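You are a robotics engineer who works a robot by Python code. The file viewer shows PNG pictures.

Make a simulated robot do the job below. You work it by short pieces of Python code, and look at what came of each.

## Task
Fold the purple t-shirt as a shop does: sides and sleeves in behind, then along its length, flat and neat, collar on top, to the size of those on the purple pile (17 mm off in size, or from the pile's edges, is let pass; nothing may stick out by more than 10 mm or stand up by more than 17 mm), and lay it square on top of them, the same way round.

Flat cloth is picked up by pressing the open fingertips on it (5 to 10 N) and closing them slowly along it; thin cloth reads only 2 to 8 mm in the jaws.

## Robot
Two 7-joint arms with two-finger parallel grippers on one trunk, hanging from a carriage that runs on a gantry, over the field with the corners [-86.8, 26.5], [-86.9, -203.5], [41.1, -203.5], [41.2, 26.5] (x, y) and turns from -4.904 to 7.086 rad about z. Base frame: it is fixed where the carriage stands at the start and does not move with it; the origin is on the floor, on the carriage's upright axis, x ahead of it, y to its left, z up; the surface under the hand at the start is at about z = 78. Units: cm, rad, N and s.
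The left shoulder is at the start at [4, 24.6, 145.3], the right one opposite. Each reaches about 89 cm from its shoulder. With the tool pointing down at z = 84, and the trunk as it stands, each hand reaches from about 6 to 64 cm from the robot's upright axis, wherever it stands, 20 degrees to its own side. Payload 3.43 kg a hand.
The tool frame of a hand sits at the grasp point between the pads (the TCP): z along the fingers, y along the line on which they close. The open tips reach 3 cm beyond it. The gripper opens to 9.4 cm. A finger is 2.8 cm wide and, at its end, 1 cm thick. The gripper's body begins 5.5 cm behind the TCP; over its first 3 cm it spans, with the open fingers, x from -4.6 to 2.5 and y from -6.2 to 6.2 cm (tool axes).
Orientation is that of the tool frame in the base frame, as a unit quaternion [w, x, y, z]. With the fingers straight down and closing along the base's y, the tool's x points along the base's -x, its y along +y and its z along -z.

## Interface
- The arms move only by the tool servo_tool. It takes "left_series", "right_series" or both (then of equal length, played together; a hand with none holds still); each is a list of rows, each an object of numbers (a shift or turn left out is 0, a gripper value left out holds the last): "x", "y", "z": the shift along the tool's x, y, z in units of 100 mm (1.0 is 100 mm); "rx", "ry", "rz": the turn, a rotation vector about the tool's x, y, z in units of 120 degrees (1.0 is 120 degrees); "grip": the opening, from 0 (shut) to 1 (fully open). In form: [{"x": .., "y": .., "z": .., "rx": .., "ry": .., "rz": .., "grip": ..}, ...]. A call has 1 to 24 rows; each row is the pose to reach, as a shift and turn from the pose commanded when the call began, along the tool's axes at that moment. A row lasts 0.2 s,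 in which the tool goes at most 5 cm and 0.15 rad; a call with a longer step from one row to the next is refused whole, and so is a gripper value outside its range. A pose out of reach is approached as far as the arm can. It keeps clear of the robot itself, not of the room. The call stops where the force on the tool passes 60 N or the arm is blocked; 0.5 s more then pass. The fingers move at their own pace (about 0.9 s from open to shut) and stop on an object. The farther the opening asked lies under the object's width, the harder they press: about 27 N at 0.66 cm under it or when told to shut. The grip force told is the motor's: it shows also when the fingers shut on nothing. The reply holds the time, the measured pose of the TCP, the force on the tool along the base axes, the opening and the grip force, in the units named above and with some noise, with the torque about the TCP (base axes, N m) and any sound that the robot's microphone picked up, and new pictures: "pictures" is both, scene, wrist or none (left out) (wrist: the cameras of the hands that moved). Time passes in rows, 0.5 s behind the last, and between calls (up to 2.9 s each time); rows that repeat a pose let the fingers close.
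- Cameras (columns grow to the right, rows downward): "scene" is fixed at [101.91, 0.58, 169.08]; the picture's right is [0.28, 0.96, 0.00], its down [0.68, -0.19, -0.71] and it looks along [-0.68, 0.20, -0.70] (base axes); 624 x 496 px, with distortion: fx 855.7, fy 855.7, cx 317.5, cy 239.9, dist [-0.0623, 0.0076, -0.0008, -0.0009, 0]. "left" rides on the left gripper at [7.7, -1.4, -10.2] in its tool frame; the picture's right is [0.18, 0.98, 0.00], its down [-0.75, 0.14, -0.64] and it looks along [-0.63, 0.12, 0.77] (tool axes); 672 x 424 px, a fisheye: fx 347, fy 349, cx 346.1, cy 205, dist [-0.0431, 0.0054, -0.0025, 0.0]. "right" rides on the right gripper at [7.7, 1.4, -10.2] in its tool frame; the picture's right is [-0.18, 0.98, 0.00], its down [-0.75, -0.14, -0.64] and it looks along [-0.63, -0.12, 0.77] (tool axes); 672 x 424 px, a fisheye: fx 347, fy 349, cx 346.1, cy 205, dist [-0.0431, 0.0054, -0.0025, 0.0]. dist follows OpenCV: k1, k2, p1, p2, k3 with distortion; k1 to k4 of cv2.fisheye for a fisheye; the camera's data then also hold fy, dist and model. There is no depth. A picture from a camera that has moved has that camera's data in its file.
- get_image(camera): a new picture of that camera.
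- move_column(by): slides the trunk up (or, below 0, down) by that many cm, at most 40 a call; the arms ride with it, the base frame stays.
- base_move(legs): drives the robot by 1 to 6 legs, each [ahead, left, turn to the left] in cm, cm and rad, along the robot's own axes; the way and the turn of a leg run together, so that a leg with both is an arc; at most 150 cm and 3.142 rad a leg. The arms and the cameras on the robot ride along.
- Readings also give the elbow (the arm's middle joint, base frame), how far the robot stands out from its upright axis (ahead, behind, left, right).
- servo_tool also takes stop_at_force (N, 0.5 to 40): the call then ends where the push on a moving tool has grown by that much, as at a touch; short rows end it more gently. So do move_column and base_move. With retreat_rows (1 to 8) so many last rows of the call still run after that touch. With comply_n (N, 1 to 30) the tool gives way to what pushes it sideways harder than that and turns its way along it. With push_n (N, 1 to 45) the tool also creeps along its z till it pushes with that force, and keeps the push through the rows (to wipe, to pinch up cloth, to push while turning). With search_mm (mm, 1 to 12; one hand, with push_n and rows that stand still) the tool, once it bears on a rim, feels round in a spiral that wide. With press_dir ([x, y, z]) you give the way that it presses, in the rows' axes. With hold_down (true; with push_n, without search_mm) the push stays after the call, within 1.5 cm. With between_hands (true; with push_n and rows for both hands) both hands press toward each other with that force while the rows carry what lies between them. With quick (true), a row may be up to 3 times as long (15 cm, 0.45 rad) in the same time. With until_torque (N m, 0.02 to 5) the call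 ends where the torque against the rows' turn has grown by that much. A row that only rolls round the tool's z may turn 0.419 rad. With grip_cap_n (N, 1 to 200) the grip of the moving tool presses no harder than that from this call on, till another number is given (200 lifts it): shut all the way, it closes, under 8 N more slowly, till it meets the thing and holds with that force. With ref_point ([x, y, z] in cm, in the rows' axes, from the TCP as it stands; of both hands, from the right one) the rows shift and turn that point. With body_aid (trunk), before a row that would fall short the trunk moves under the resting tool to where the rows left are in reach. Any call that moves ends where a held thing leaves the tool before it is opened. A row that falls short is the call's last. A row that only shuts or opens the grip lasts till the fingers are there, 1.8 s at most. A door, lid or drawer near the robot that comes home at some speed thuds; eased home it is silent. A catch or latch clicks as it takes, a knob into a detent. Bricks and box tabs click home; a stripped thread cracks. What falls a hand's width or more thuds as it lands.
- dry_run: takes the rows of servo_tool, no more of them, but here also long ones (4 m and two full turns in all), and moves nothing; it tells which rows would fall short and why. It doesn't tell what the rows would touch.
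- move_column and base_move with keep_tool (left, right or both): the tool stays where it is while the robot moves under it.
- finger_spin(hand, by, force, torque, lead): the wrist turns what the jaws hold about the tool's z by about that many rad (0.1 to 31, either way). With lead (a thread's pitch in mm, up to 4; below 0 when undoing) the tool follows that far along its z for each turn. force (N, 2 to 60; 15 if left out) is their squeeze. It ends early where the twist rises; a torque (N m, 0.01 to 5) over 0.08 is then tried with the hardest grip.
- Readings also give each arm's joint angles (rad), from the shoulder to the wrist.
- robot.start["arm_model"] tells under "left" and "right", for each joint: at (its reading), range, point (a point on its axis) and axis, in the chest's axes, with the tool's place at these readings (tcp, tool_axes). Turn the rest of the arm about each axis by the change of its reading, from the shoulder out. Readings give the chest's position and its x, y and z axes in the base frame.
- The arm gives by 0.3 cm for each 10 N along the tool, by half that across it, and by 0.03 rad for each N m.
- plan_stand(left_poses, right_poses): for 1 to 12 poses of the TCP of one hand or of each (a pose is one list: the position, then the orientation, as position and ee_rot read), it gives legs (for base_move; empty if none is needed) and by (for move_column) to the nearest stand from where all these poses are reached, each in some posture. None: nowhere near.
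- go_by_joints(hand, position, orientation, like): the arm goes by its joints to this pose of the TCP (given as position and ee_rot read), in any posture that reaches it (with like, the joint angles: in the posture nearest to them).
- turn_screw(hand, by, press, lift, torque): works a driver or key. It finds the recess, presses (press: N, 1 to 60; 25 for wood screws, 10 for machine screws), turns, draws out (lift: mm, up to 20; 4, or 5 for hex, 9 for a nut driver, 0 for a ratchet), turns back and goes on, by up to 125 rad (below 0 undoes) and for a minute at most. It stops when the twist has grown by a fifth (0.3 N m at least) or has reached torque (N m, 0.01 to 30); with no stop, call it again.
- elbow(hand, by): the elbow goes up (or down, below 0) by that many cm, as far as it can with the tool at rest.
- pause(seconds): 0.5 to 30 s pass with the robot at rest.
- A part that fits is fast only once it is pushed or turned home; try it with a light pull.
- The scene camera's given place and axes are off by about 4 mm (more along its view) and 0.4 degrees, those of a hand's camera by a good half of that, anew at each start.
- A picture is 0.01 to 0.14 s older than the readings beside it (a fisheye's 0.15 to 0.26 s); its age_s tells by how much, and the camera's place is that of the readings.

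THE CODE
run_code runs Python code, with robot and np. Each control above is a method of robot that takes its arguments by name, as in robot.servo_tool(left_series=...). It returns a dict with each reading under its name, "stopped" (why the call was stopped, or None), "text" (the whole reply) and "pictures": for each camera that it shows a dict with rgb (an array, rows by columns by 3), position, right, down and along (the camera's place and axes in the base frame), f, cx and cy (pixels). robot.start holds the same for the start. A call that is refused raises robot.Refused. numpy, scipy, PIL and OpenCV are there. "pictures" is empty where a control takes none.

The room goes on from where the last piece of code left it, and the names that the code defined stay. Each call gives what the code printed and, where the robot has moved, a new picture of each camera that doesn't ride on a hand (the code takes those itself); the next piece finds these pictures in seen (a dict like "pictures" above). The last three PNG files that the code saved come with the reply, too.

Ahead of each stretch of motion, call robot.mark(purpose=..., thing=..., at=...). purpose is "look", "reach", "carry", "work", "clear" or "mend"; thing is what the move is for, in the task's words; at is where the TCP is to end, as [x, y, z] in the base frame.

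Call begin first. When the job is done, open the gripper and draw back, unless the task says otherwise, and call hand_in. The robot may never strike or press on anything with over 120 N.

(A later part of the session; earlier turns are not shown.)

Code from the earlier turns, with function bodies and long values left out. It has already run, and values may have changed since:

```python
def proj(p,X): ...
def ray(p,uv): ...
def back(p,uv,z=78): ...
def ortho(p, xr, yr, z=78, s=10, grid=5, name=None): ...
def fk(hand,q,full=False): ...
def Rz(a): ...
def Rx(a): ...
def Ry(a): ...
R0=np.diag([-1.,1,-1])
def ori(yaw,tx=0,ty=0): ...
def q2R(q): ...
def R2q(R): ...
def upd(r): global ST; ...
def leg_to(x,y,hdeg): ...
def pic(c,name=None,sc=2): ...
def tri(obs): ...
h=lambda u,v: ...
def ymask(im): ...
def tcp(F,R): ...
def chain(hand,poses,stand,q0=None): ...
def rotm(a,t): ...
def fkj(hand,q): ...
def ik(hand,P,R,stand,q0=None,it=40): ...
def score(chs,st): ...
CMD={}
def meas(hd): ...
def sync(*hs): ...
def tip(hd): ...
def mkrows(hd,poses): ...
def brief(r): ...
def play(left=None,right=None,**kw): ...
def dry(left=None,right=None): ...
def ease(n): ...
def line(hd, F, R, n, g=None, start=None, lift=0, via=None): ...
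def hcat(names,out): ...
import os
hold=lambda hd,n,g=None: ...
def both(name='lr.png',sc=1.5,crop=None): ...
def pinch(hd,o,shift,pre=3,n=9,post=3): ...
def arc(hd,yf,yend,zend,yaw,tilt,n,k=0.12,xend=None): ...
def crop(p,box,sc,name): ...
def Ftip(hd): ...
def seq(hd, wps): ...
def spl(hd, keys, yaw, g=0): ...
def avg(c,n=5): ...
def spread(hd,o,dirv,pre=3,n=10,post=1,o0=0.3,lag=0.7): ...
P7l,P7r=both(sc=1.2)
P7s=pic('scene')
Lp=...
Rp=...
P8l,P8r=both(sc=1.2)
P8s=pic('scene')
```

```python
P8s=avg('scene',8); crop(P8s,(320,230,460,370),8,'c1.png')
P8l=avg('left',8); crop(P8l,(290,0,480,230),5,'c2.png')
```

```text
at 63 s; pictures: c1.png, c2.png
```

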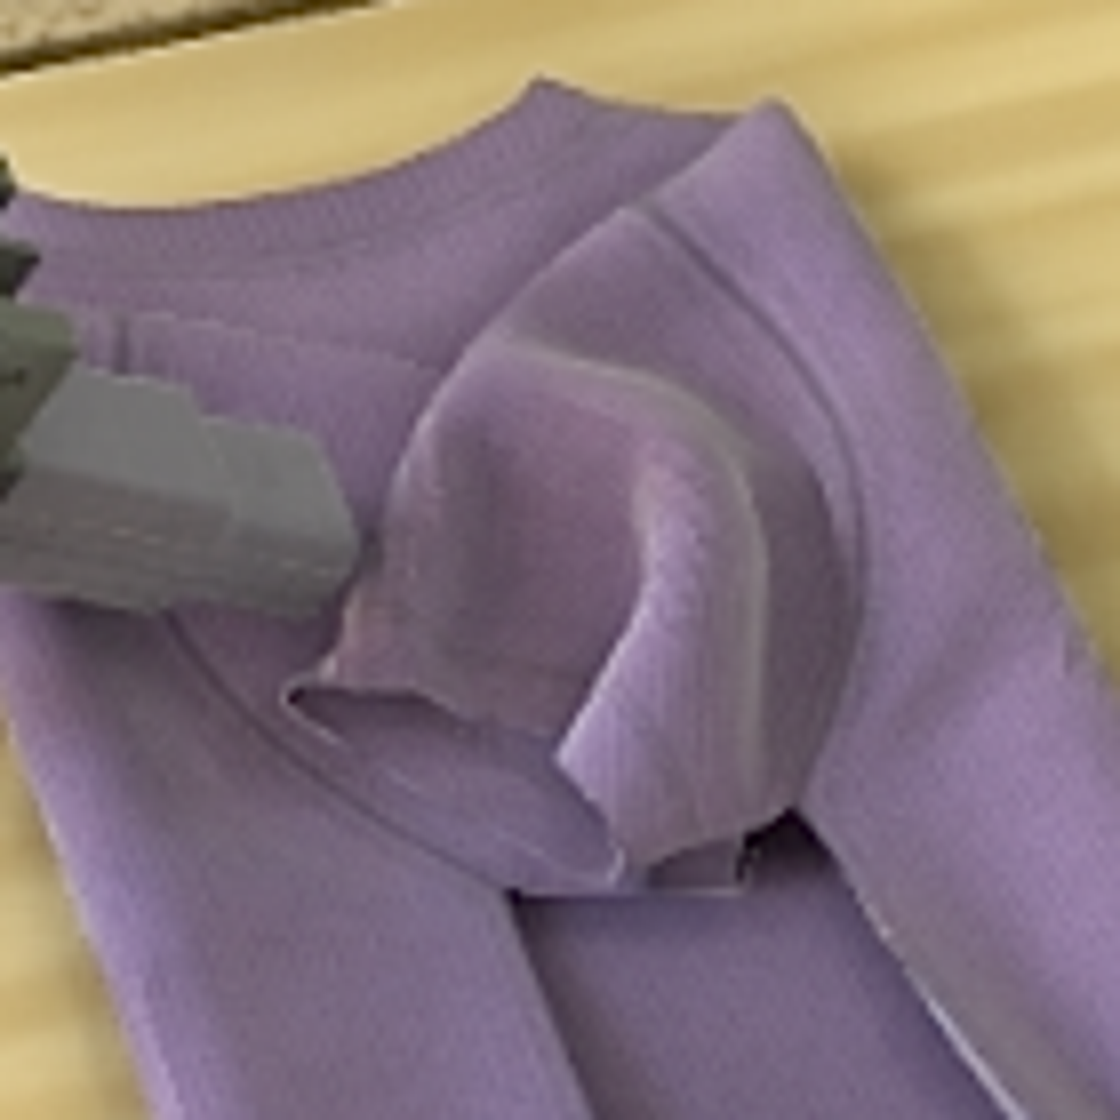

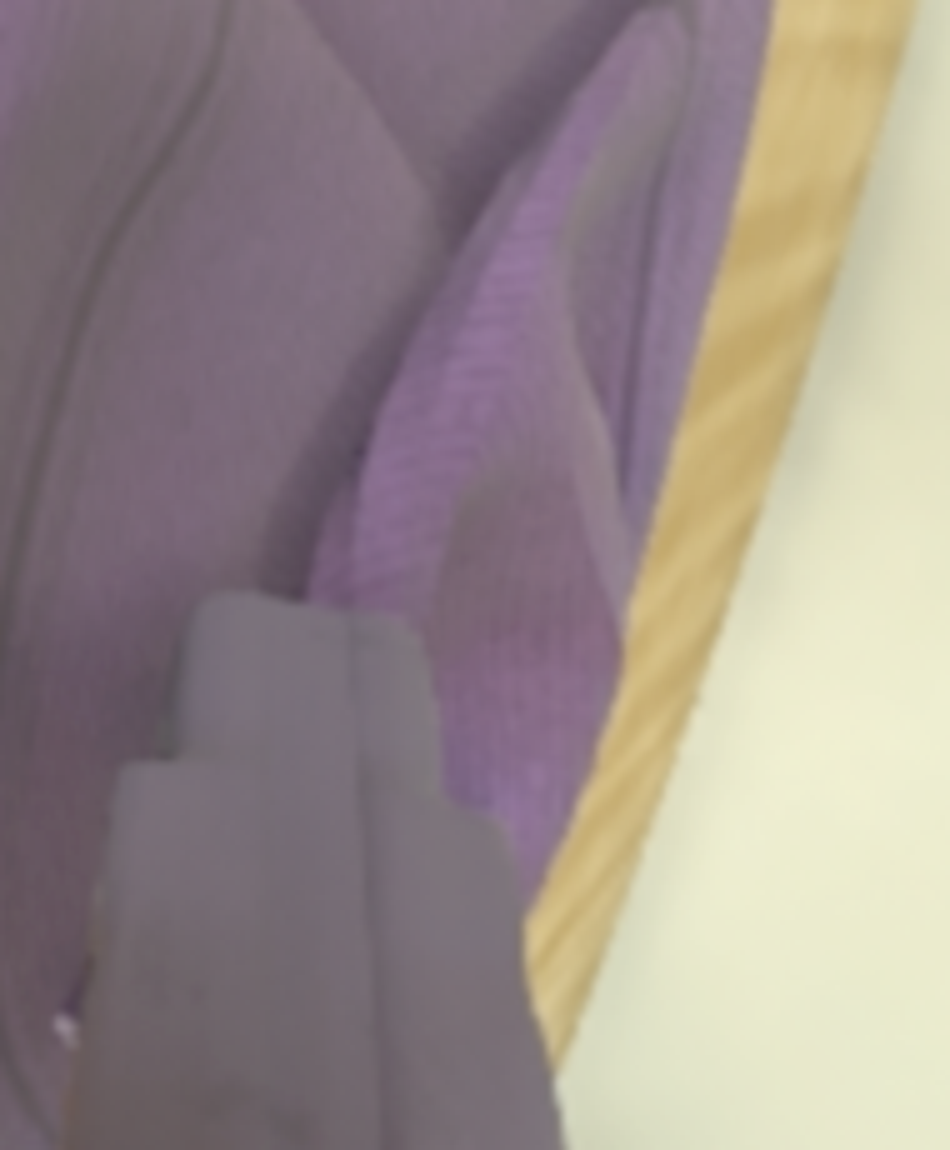

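```python
robot.mark(purpose='work',thing='purple t-shirt, draw the far sleeve straight',at=[27.3,24.3,82])
r=play(line('left',(27.2,26.9,80.6),ori(0,60),6,0,lift=0.3),line('right',(59,37.6,79.9),ori(180,52),6,0))
P8s=avg('scene',4); crop(P8s,(320,230,460,370),7,'c1.png'); ortho(P8s,(10,66),(15,47),z=78.8,s=20,name='o_s.png');_=both(sc=1.2)
```

```text
t 63.7 stopped stopped in row 1 (left hand): the held thing left the tool; the commanded pose is now the measured one
  left tip [27.56 28.2  80.28] z-axis [ 0.    0.86 -0.5 ] F [1.2, 0.9, -2.0] w 0.0 gf 2.9 q [-0.117, 0.368, -1.553, 1.297, 1.307, -0.33, -0.885]
  right tip [58.97 37.62 79.58] z-axis [ 0.    0.79 -0.62] F [1.7, -1.4, -0.3] w 0.4 gf 21.8 q [-0.215, 0.525, -1.004, 1.51, 0.737, -0.337, -0.956]
  > left joints allow a turn about the tool's z of: [2.094, -4.538]
  > right joints allow a turn about the tool's z of: [3.84, -2.793]
  > stopped in row 1 (left hand): the held thing left the tool; the commanded pose is now the measured one
at 64 s; pictures: scene, c1.png, o_s.png, lr.png
```

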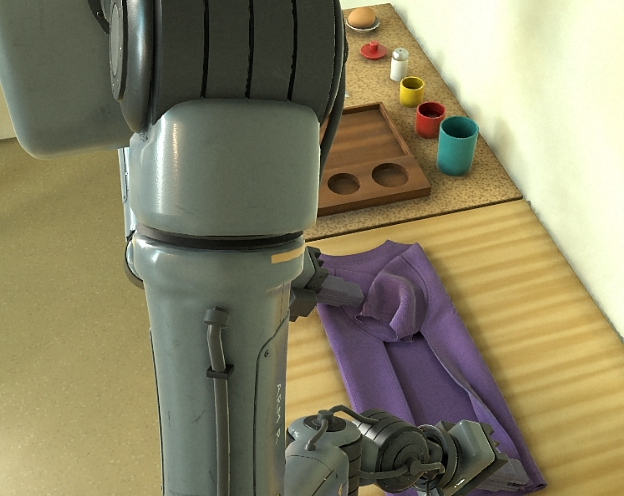

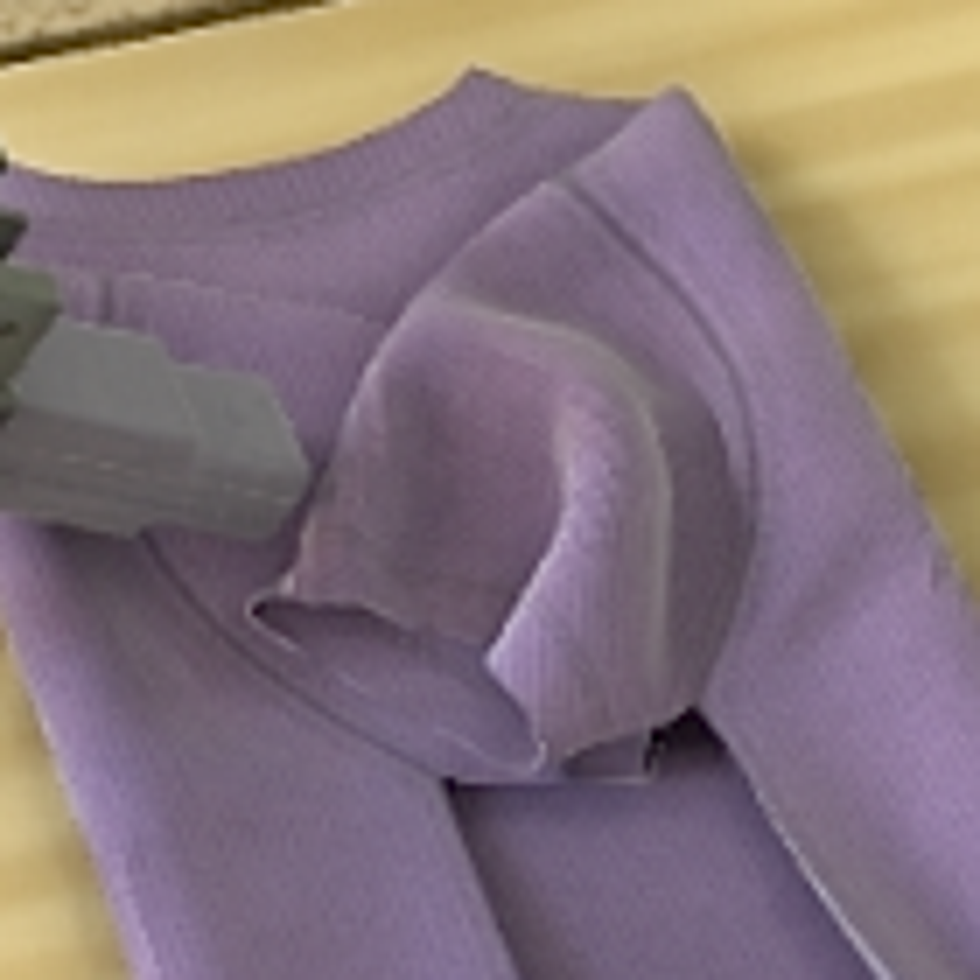

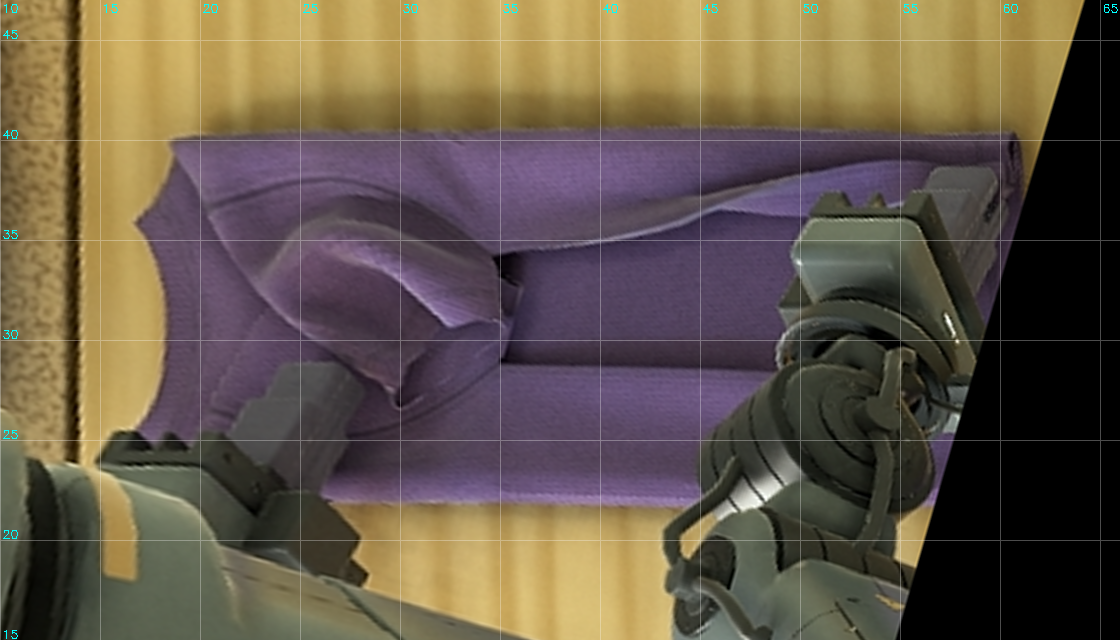

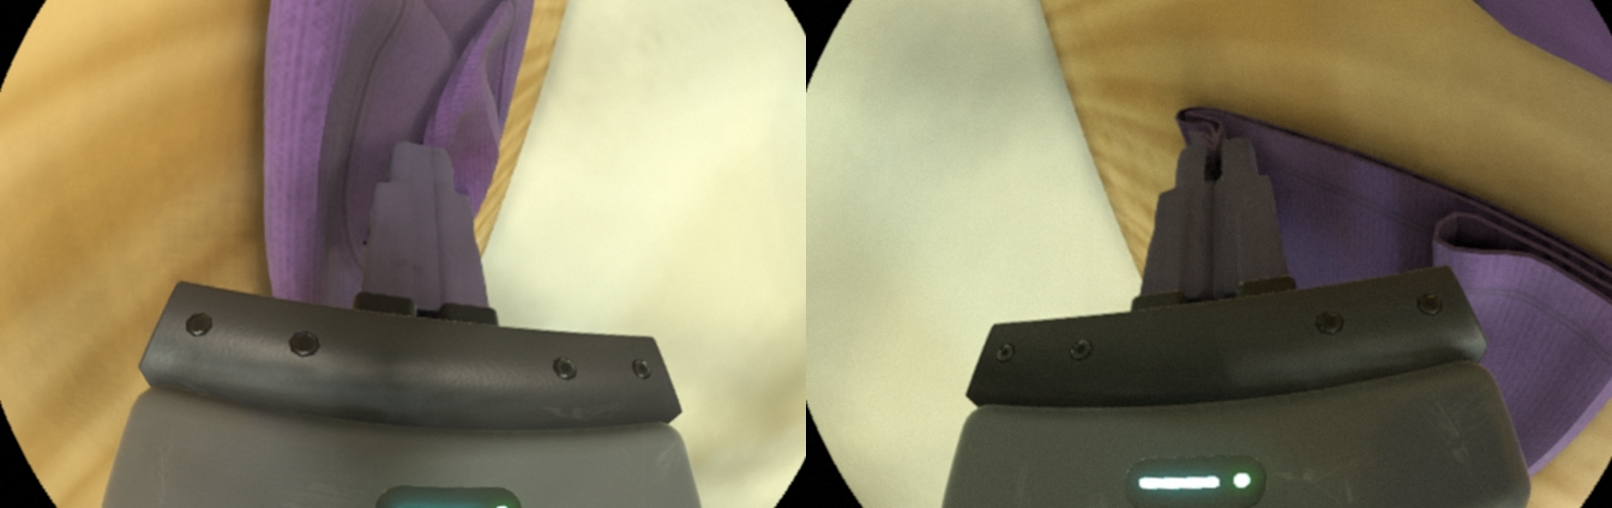

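```python
_play=play
def play(left=None,right=None,contact=False,**kw):
    r=_play(left,right,**kw)
    for hd,ps in(('left',left),('right',right)):
        if not ps: continue
        if 'push_n' in kw and not r['stopped']:
            P,R=meas(hd); CMD[hd]=(P+R[:,2]*0.03*kw['push_n'],R)
        elif not contact: sync(hd)
    return r
sync()
robot.mark(purpose='mend',thing='purple t-shirt, far sleeve slipped; let go of the hem corner',at=[28,26,88])
Rp=spl('right',[(0,58.97,37.62,79.58,52),(3,59,37.6,80.0,46),(7,59,37.3,79.7,20),(10,59,36.2,79.45,6),(15,59,32.6,79.3,0),(18,58,31.8,83,0),(21,54,31,89,0)],180,g=1.6)
Lp=spl('left',[(0,27.56,28.2,80.28,60),(3,27.3,26.8,81.5,56),(12,27,26.5,86,15),(17,27,27,87,0),(21,27,27,87,0)],0,g=4)
dry(Lp,Rp)
r=play(Lp,Rp)
P9l=avg('left',4); P9r=avg('right',4); P9s=avg('scene',4)
ortho(P9s,(10,66),(15,47),z=78.8,s=20,name='o_s.png'); crop(P9l,(190,0,480,240),4,'c1.png'); crop(P9r,(150,0,550,260),3,'c2.png')
```

```text
every row is in reach
t 68.4 stopped None
  left tip [27.04 26.96 87.  ] z-axis [-0. -0. -1.] F [-0.3, -0.9, -0.2] w 4.0 gf 0.1 q [-0.398, 0.262, -0.574, 1.998, 0.241, -1.527, -1.173]
  right tip [54.08 30.96 89.  ] z-axis [-0.01  0.   -1.  ] F [-0.6, 0.5, -1.5] w 1.59 gf 0.1 q [-0.349, -0.019, -0.096, 1.958, -0.901, -1.63, -0.604]
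  > left joints allow a turn about the tool's z of: [3.142, -5.061]
  > right joints allow a turn about the tool's z of: [5.061, -2.618]
at 68 s; pictures: scene, o_s.png, c1.png, c2.png
```

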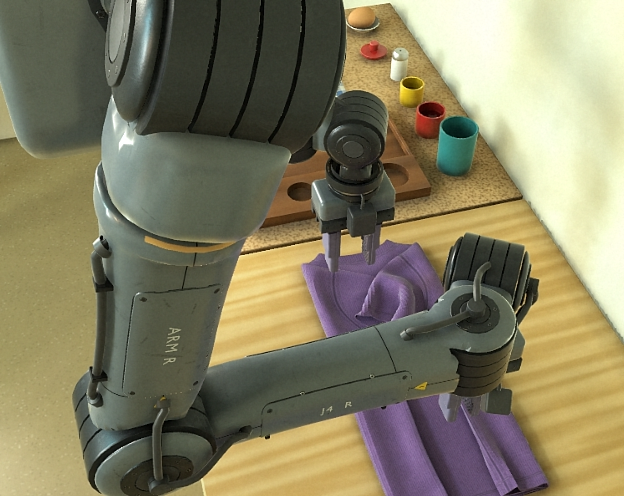

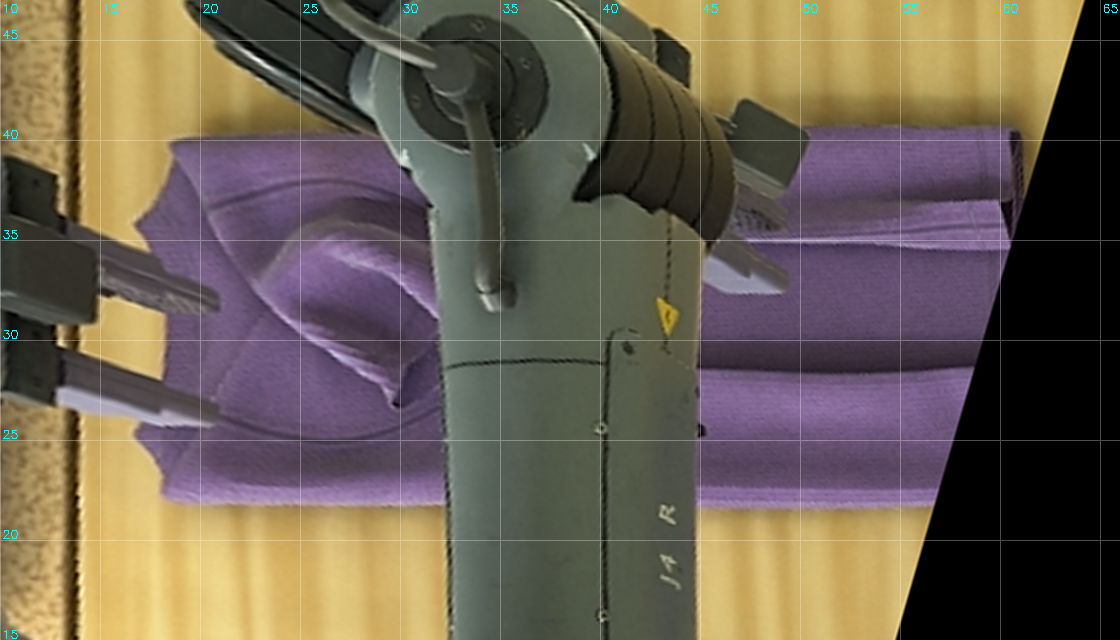

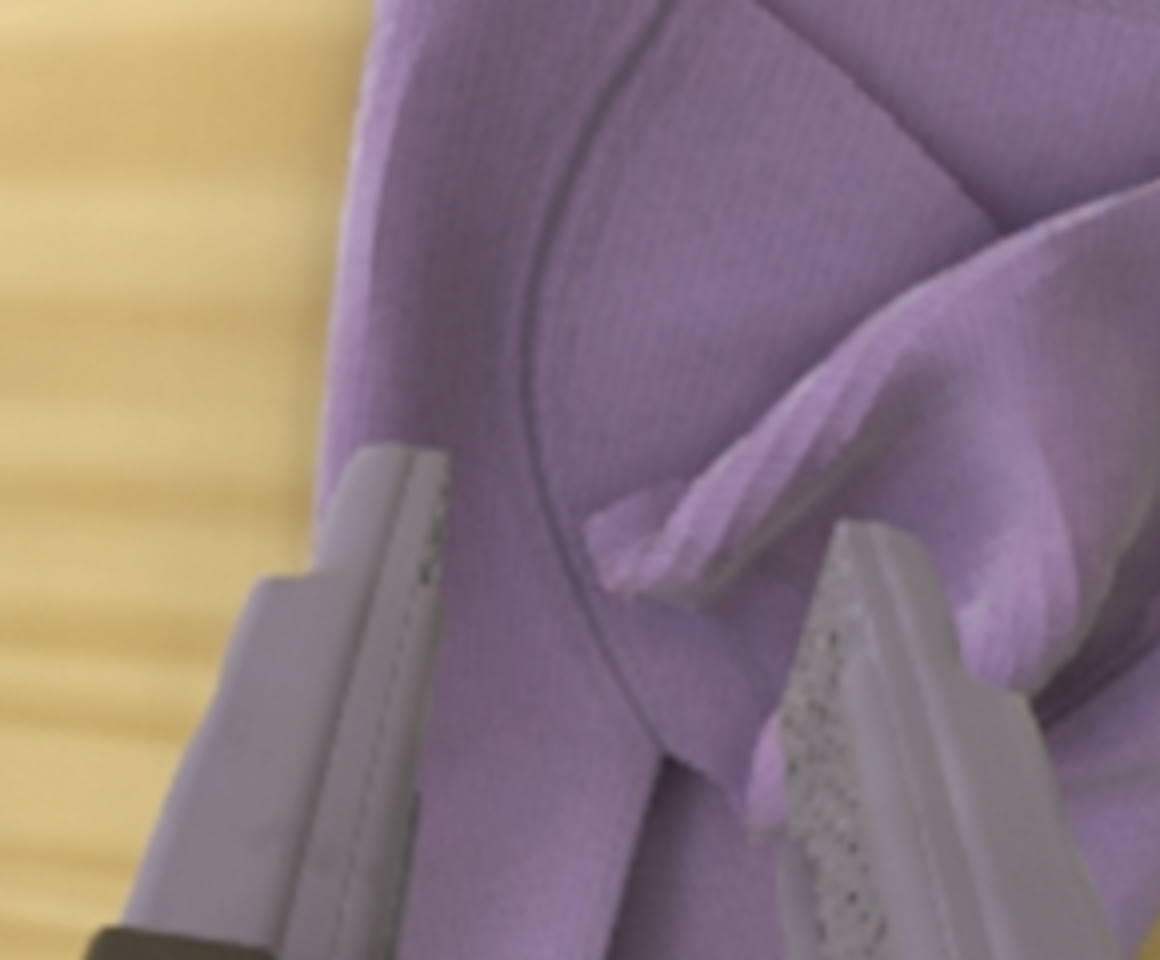

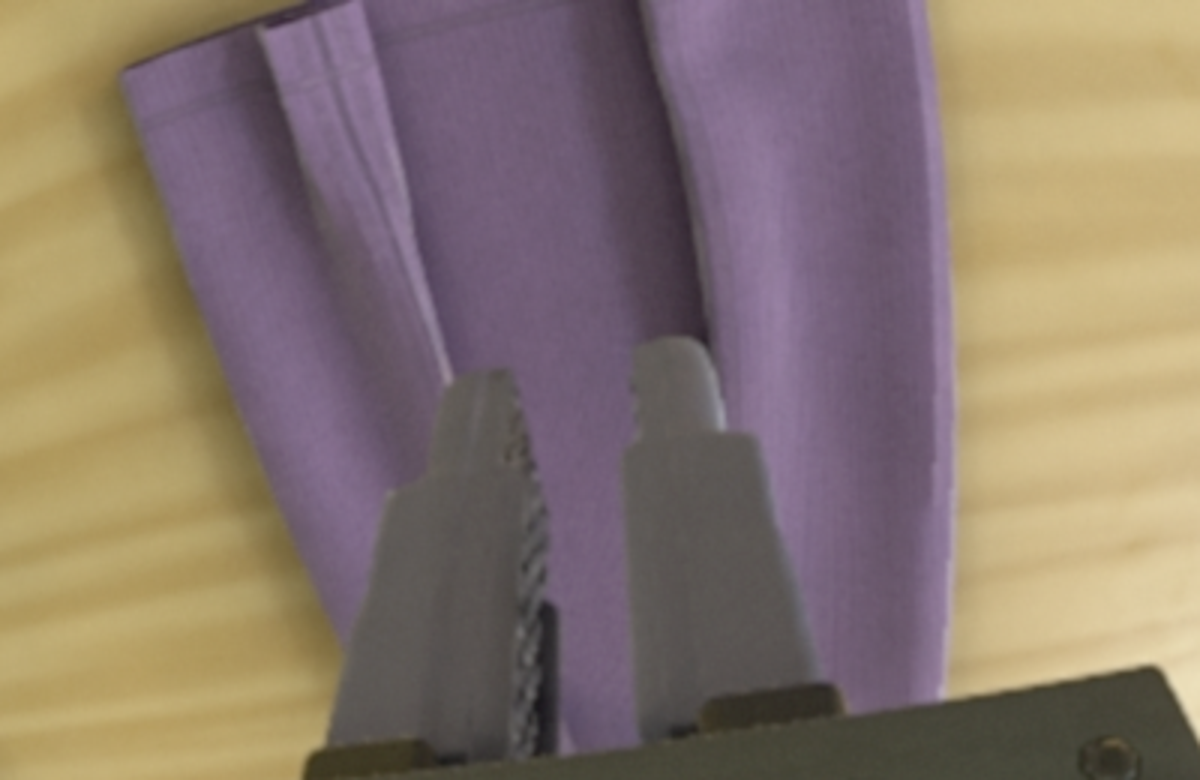

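```python
cp=lambda o,s,u,v:(o[0]+(u+.5)/s-.5,o[1]+(v+.5)/s-.5)
L=lambda u,v:(P9l,cp((190,0),4,u,v)); S=lambda u,v:(P8s,cp((320,230),7,u,v))
print('near armpit',tri([L(665,757),S(447,782)]))
print('tip',tri([L(607,588),S(250,608)]))
print('seam kink',tri([L(665,535),S(297,572)]))
print('hump end',tri([L(985,680),S(490,662)]))
print('low corner',tri([L(755,825),S(540,762)]))
crop(P9l,(200,0,620,260),3,'c1.png'); crop(P9s,(290,230,460,370),7,'c2.png')
ortho(P9l,(16,42),(18,44),z=79.8,s=36,grid=2,name='a.png')
```

```text
near armpit (array([35.08, 29.09, 78.83]), array([0.14, 0.14]))
tip (array([30.82, 26.85, 80.  ]), array([0.53, 0.53]))
seam kink (array([29.9 , 27.88, 79.63]), array([0.3, 0.3]))
hump end (array([31.86, 32.75, 78.88]), array([1.94, 1.94]))
low corner (array([35.7 , 30.84, 79.68]), array([0.29, 0.29]))
at 68 s; pictures: c1.png, c2.png, a.png
```

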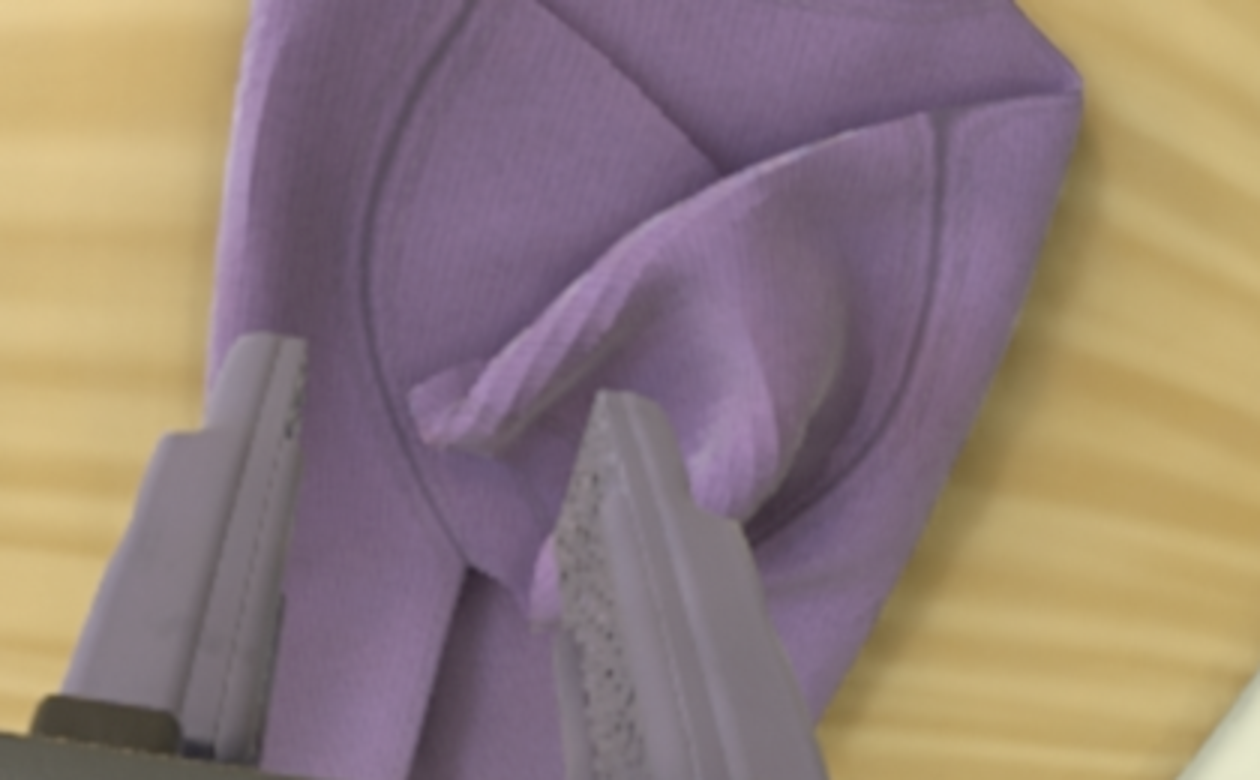

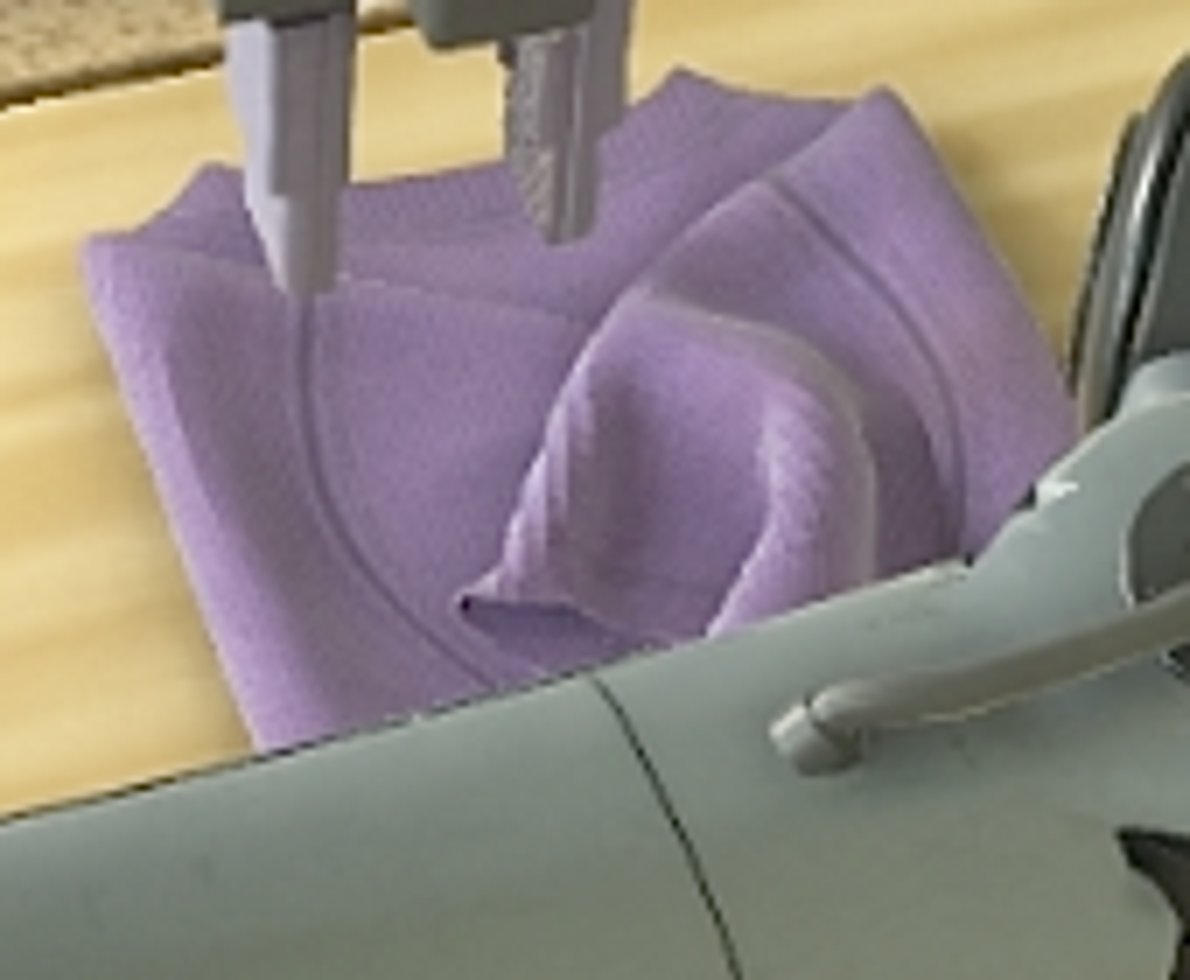

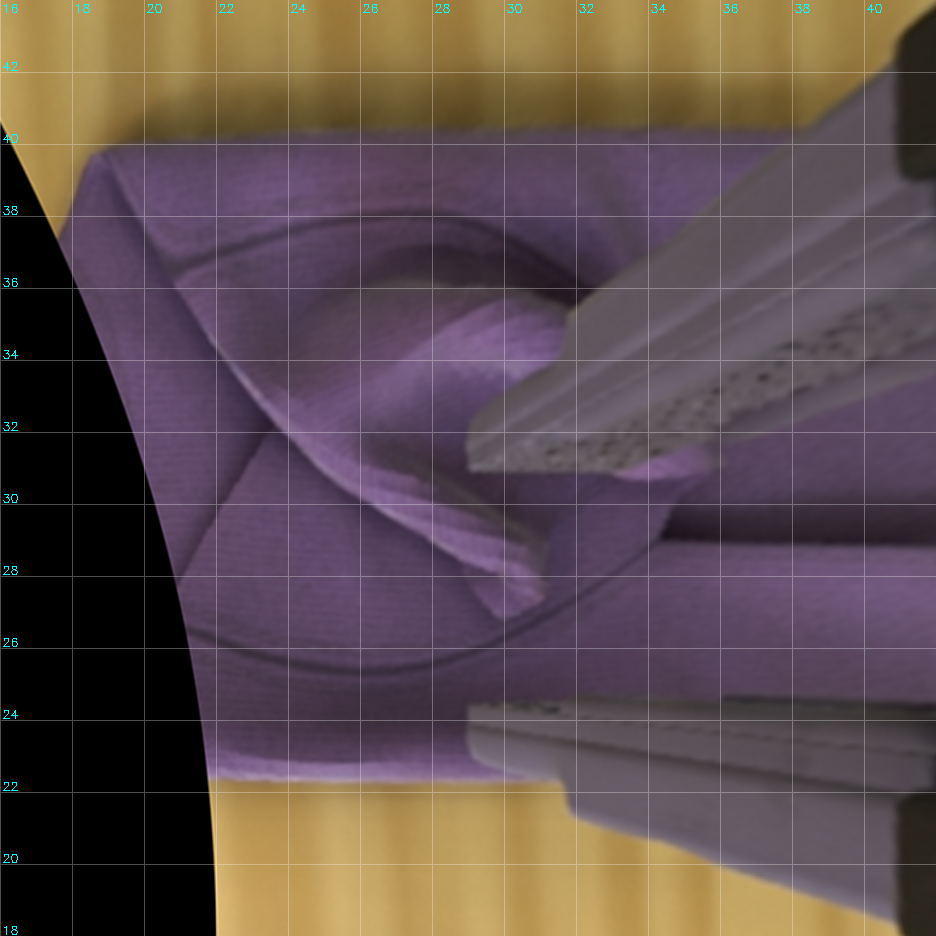

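```python
def o2(yaw,tilt=0): return Rz(yaw)@Rx(tilt)@R0
robot.mark(purpose='mend',thing='purple t-shirt, grip the far sleeve anew',at=[29.4,28.6,82.2])
Lp=line('left',(29.3,28.6,79.15),o2(-32),8,3.2,via=(29.3,28.6,84))
dry(Lp+[(tcp((26.3,25.6,80),o2(-60,35)),o2(-60,35),0)])
r=play(Lp)
a=pic('left'); crop(a,(230,40,460,240),4,'c1.png')
```

```text
every row is in reach
t 70.4 stopped None
  left tip [29.3  28.63 79.12] z-axis [-0.  0. -1.] F [1.4, -0.4, 1.6] w 3.2 gf 0.0 q [-0.286, 0.204, -0.571, 1.689, -0.042, -1.34, -1.463]
  right tip [54.06 30.99 88.97] z-axis [-0.01  0.   -1.  ] F [-0.4, 0.2, -1.4] w 1.59 gf 0.1 q [-0.347, -0.019, -0.096, 1.957, -0.901, -1.63, -0.604]
  > left joints allow a turn about the tool's z of: [4.014, -2.094]
at 70 s; pictures: scene, c1.png
```

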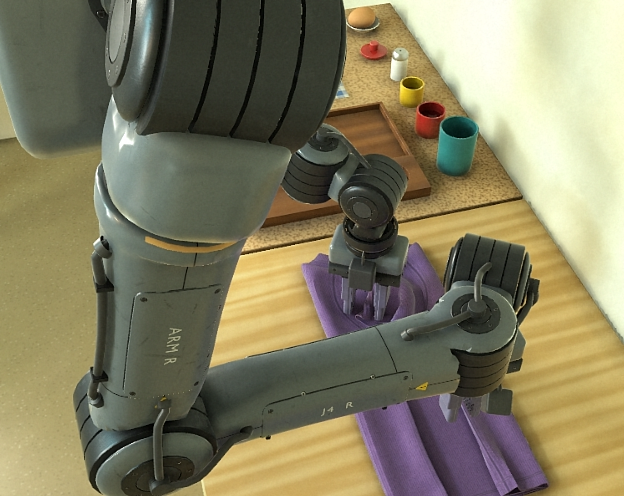

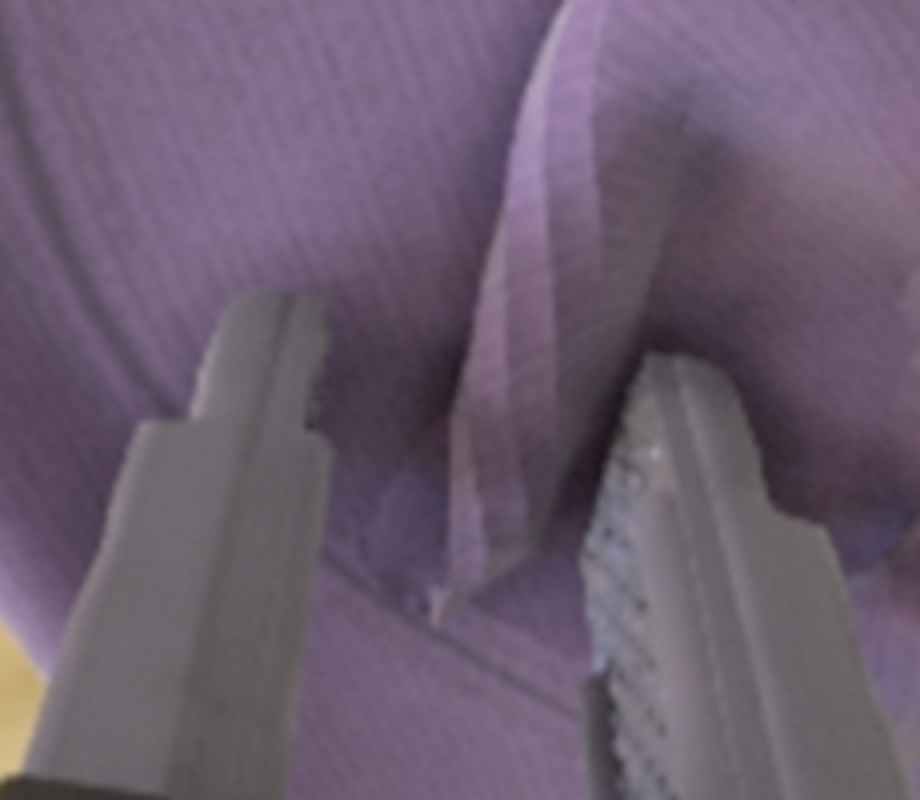

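```python
P,R=CMD['left']
r=play([(P+R[:,1]*0.3*min(1,i/4),R,max(0,3.2-0.6*i)) for i in range(1,9)])
a=pic('left'); crop(a,(230,40,460,240),3,'c1.png')
if r['left_gripper_width']>0.15:
    robot.mark(purpose='mend',thing='purple t-shirt, draw the far sleeve straight',at=[25,25,82.5])
    r=play(line('left',(26.6,26.0,80.1),o2(-58,32),11,0,lift=1.3))
    a=pic('left'); crop(a,(150,0,600,280),3,'c2.png'); s_=avg('scene',4); crop(s_,(290,230,460,370),7,'c3.png')
```

```text
t 73.2 stopped None
  left tip [29.41 28.97 79.18] z-axis [-0.  0. -1.] F [1.3, -0.6, 0.7] w 0.32 gf 25.3 q [-0.279, 0.199, -0.569, 1.686, -0.045, -1.342, -1.463]
  right tip [54.06 31.   88.98] z-axis [-0.01  0.   -1.  ] F [-0.3, 0.3, -1.6] w 1.59 gf 0.0 q [-0.347, -0.019, -0.096, 1.957, -0.901, -1.63, -0.604]
  > left joints allow a turn about the tool's z of: [4.014, -2.094]
t 75.8 stopped None
  left tip [26.56 25.97 80.08] z-axis [ 0.45  0.28 -0.85] F [1.1, -0.2, 0.1] w 0.31 gf 25.1 q [-0.555, 0.436, -0.33, 1.792, -0.469, -0.534, -1.644]
  right tip [54.05 30.99 88.97] z-axis [-0.01  0.   -1.  ] F [-0.7, -0.9, -0.5] w 1.59 gf 0.2 q [-0.349, -0.021, -0.094, 1.957, -0.901, -1.632, -0.606]
  > left joints allow a turn about the tool's z of: [1.92, -2.094]
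at 76 s; pictures: scene, c1.png, c2.png, c3.png
```

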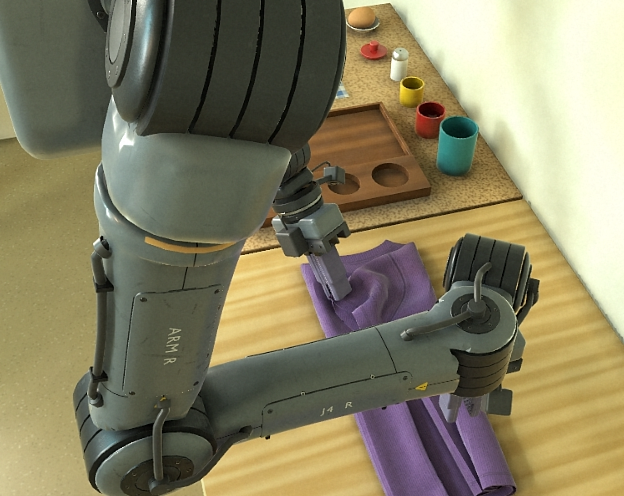

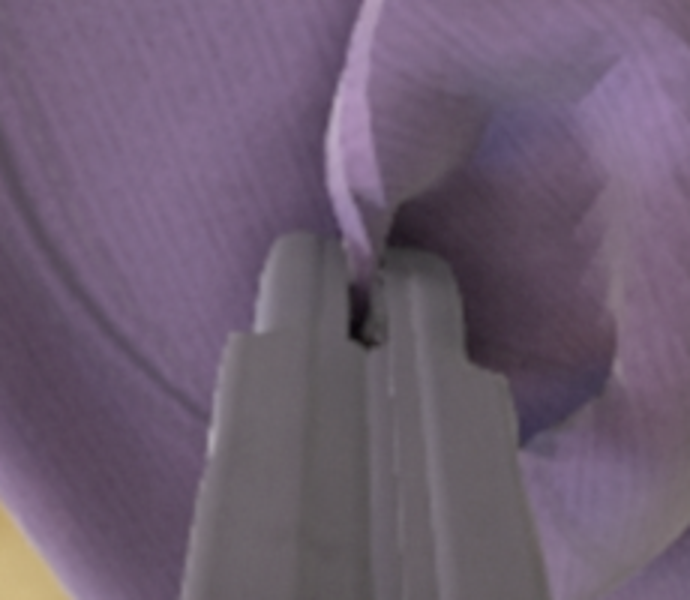

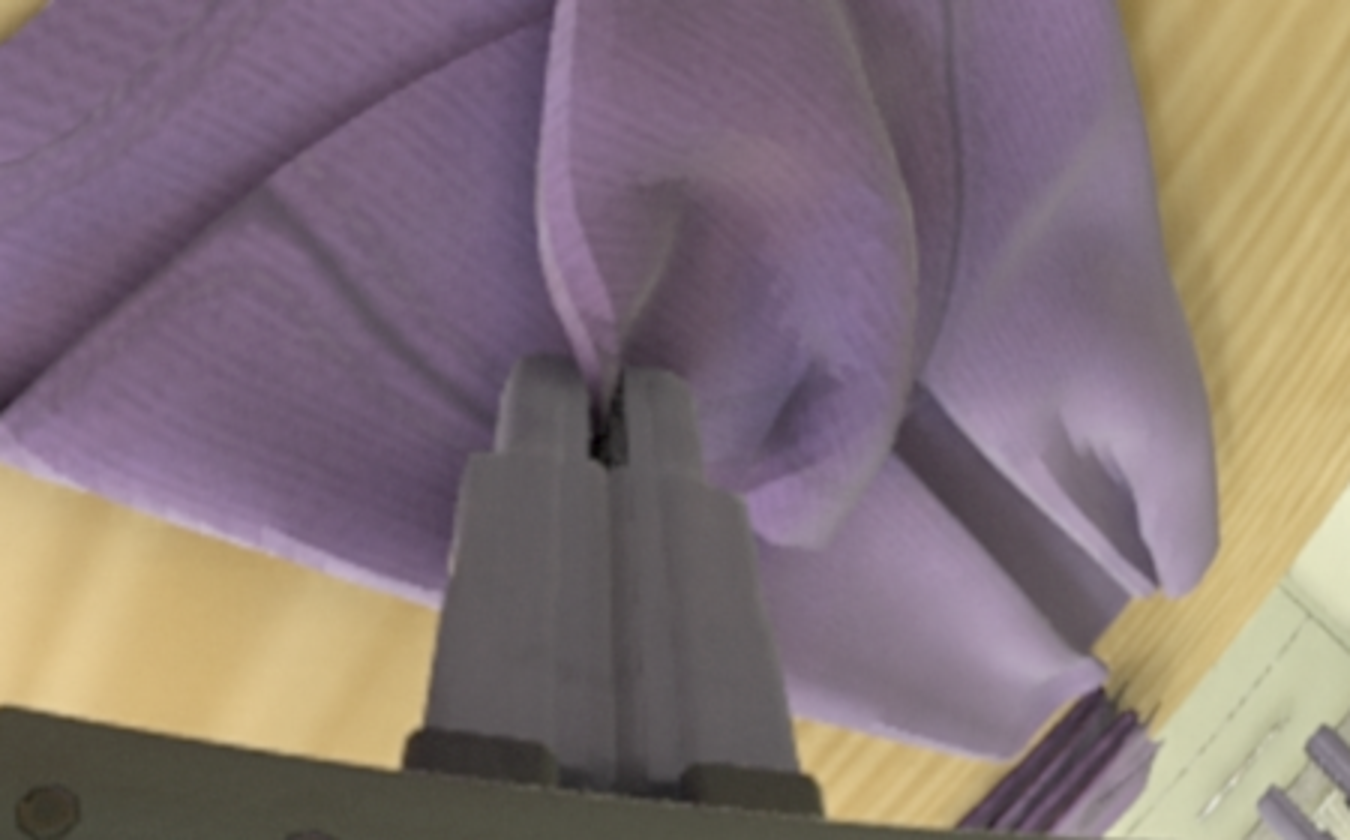

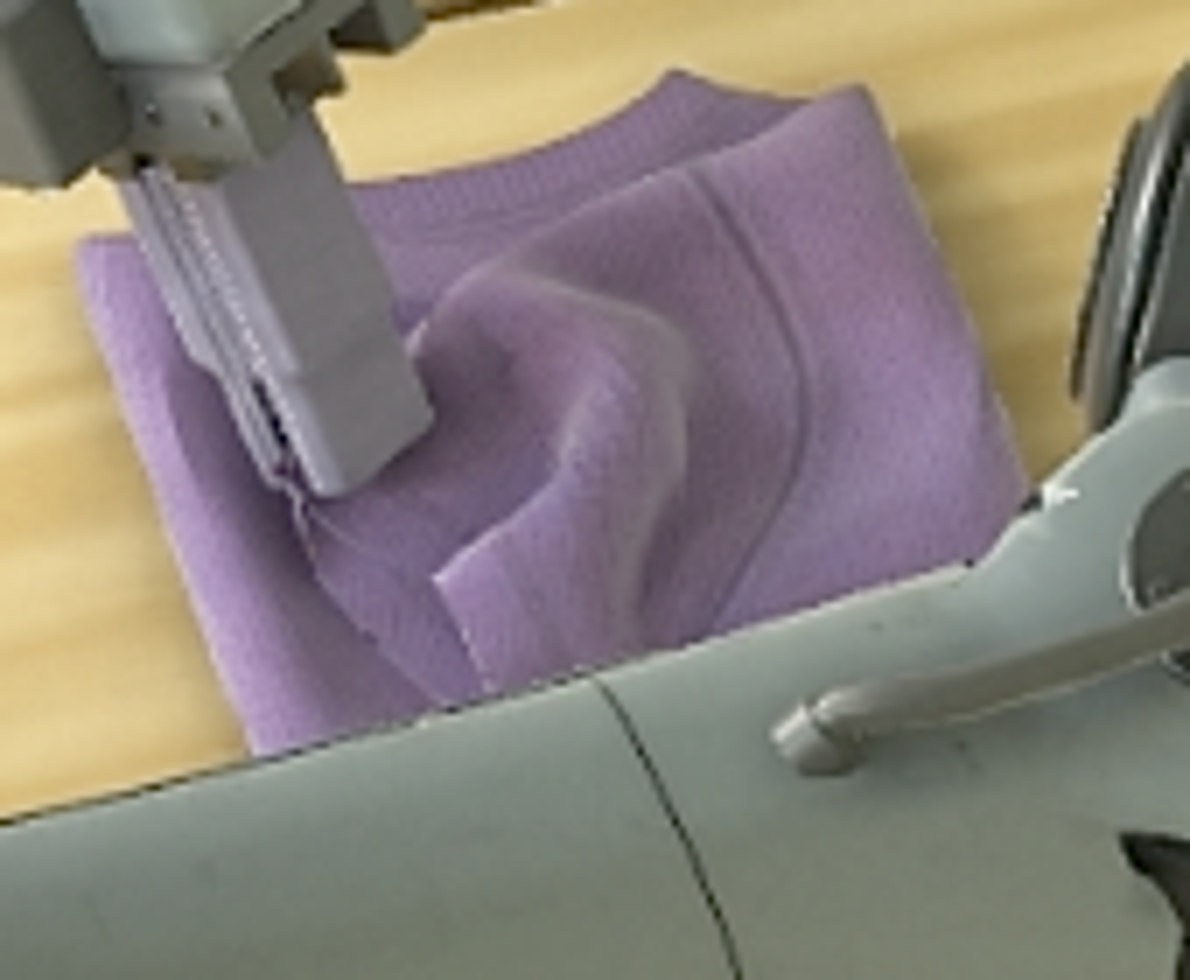

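```python
PAs=avg('scene',4); PAr=avg('right',4); PAl=avg('left',4)
ortho(PAs,(10,66),(15,47),z=78.8,s=20,name='o_s.png'); crop(PAr,(100,0,600,280),3,'c2.png'); crop(PAs,(340,370,560,496),6,'c1.png')
```

```text
at 76 s; pictures: o_s.png, c2.png, c1.png
```

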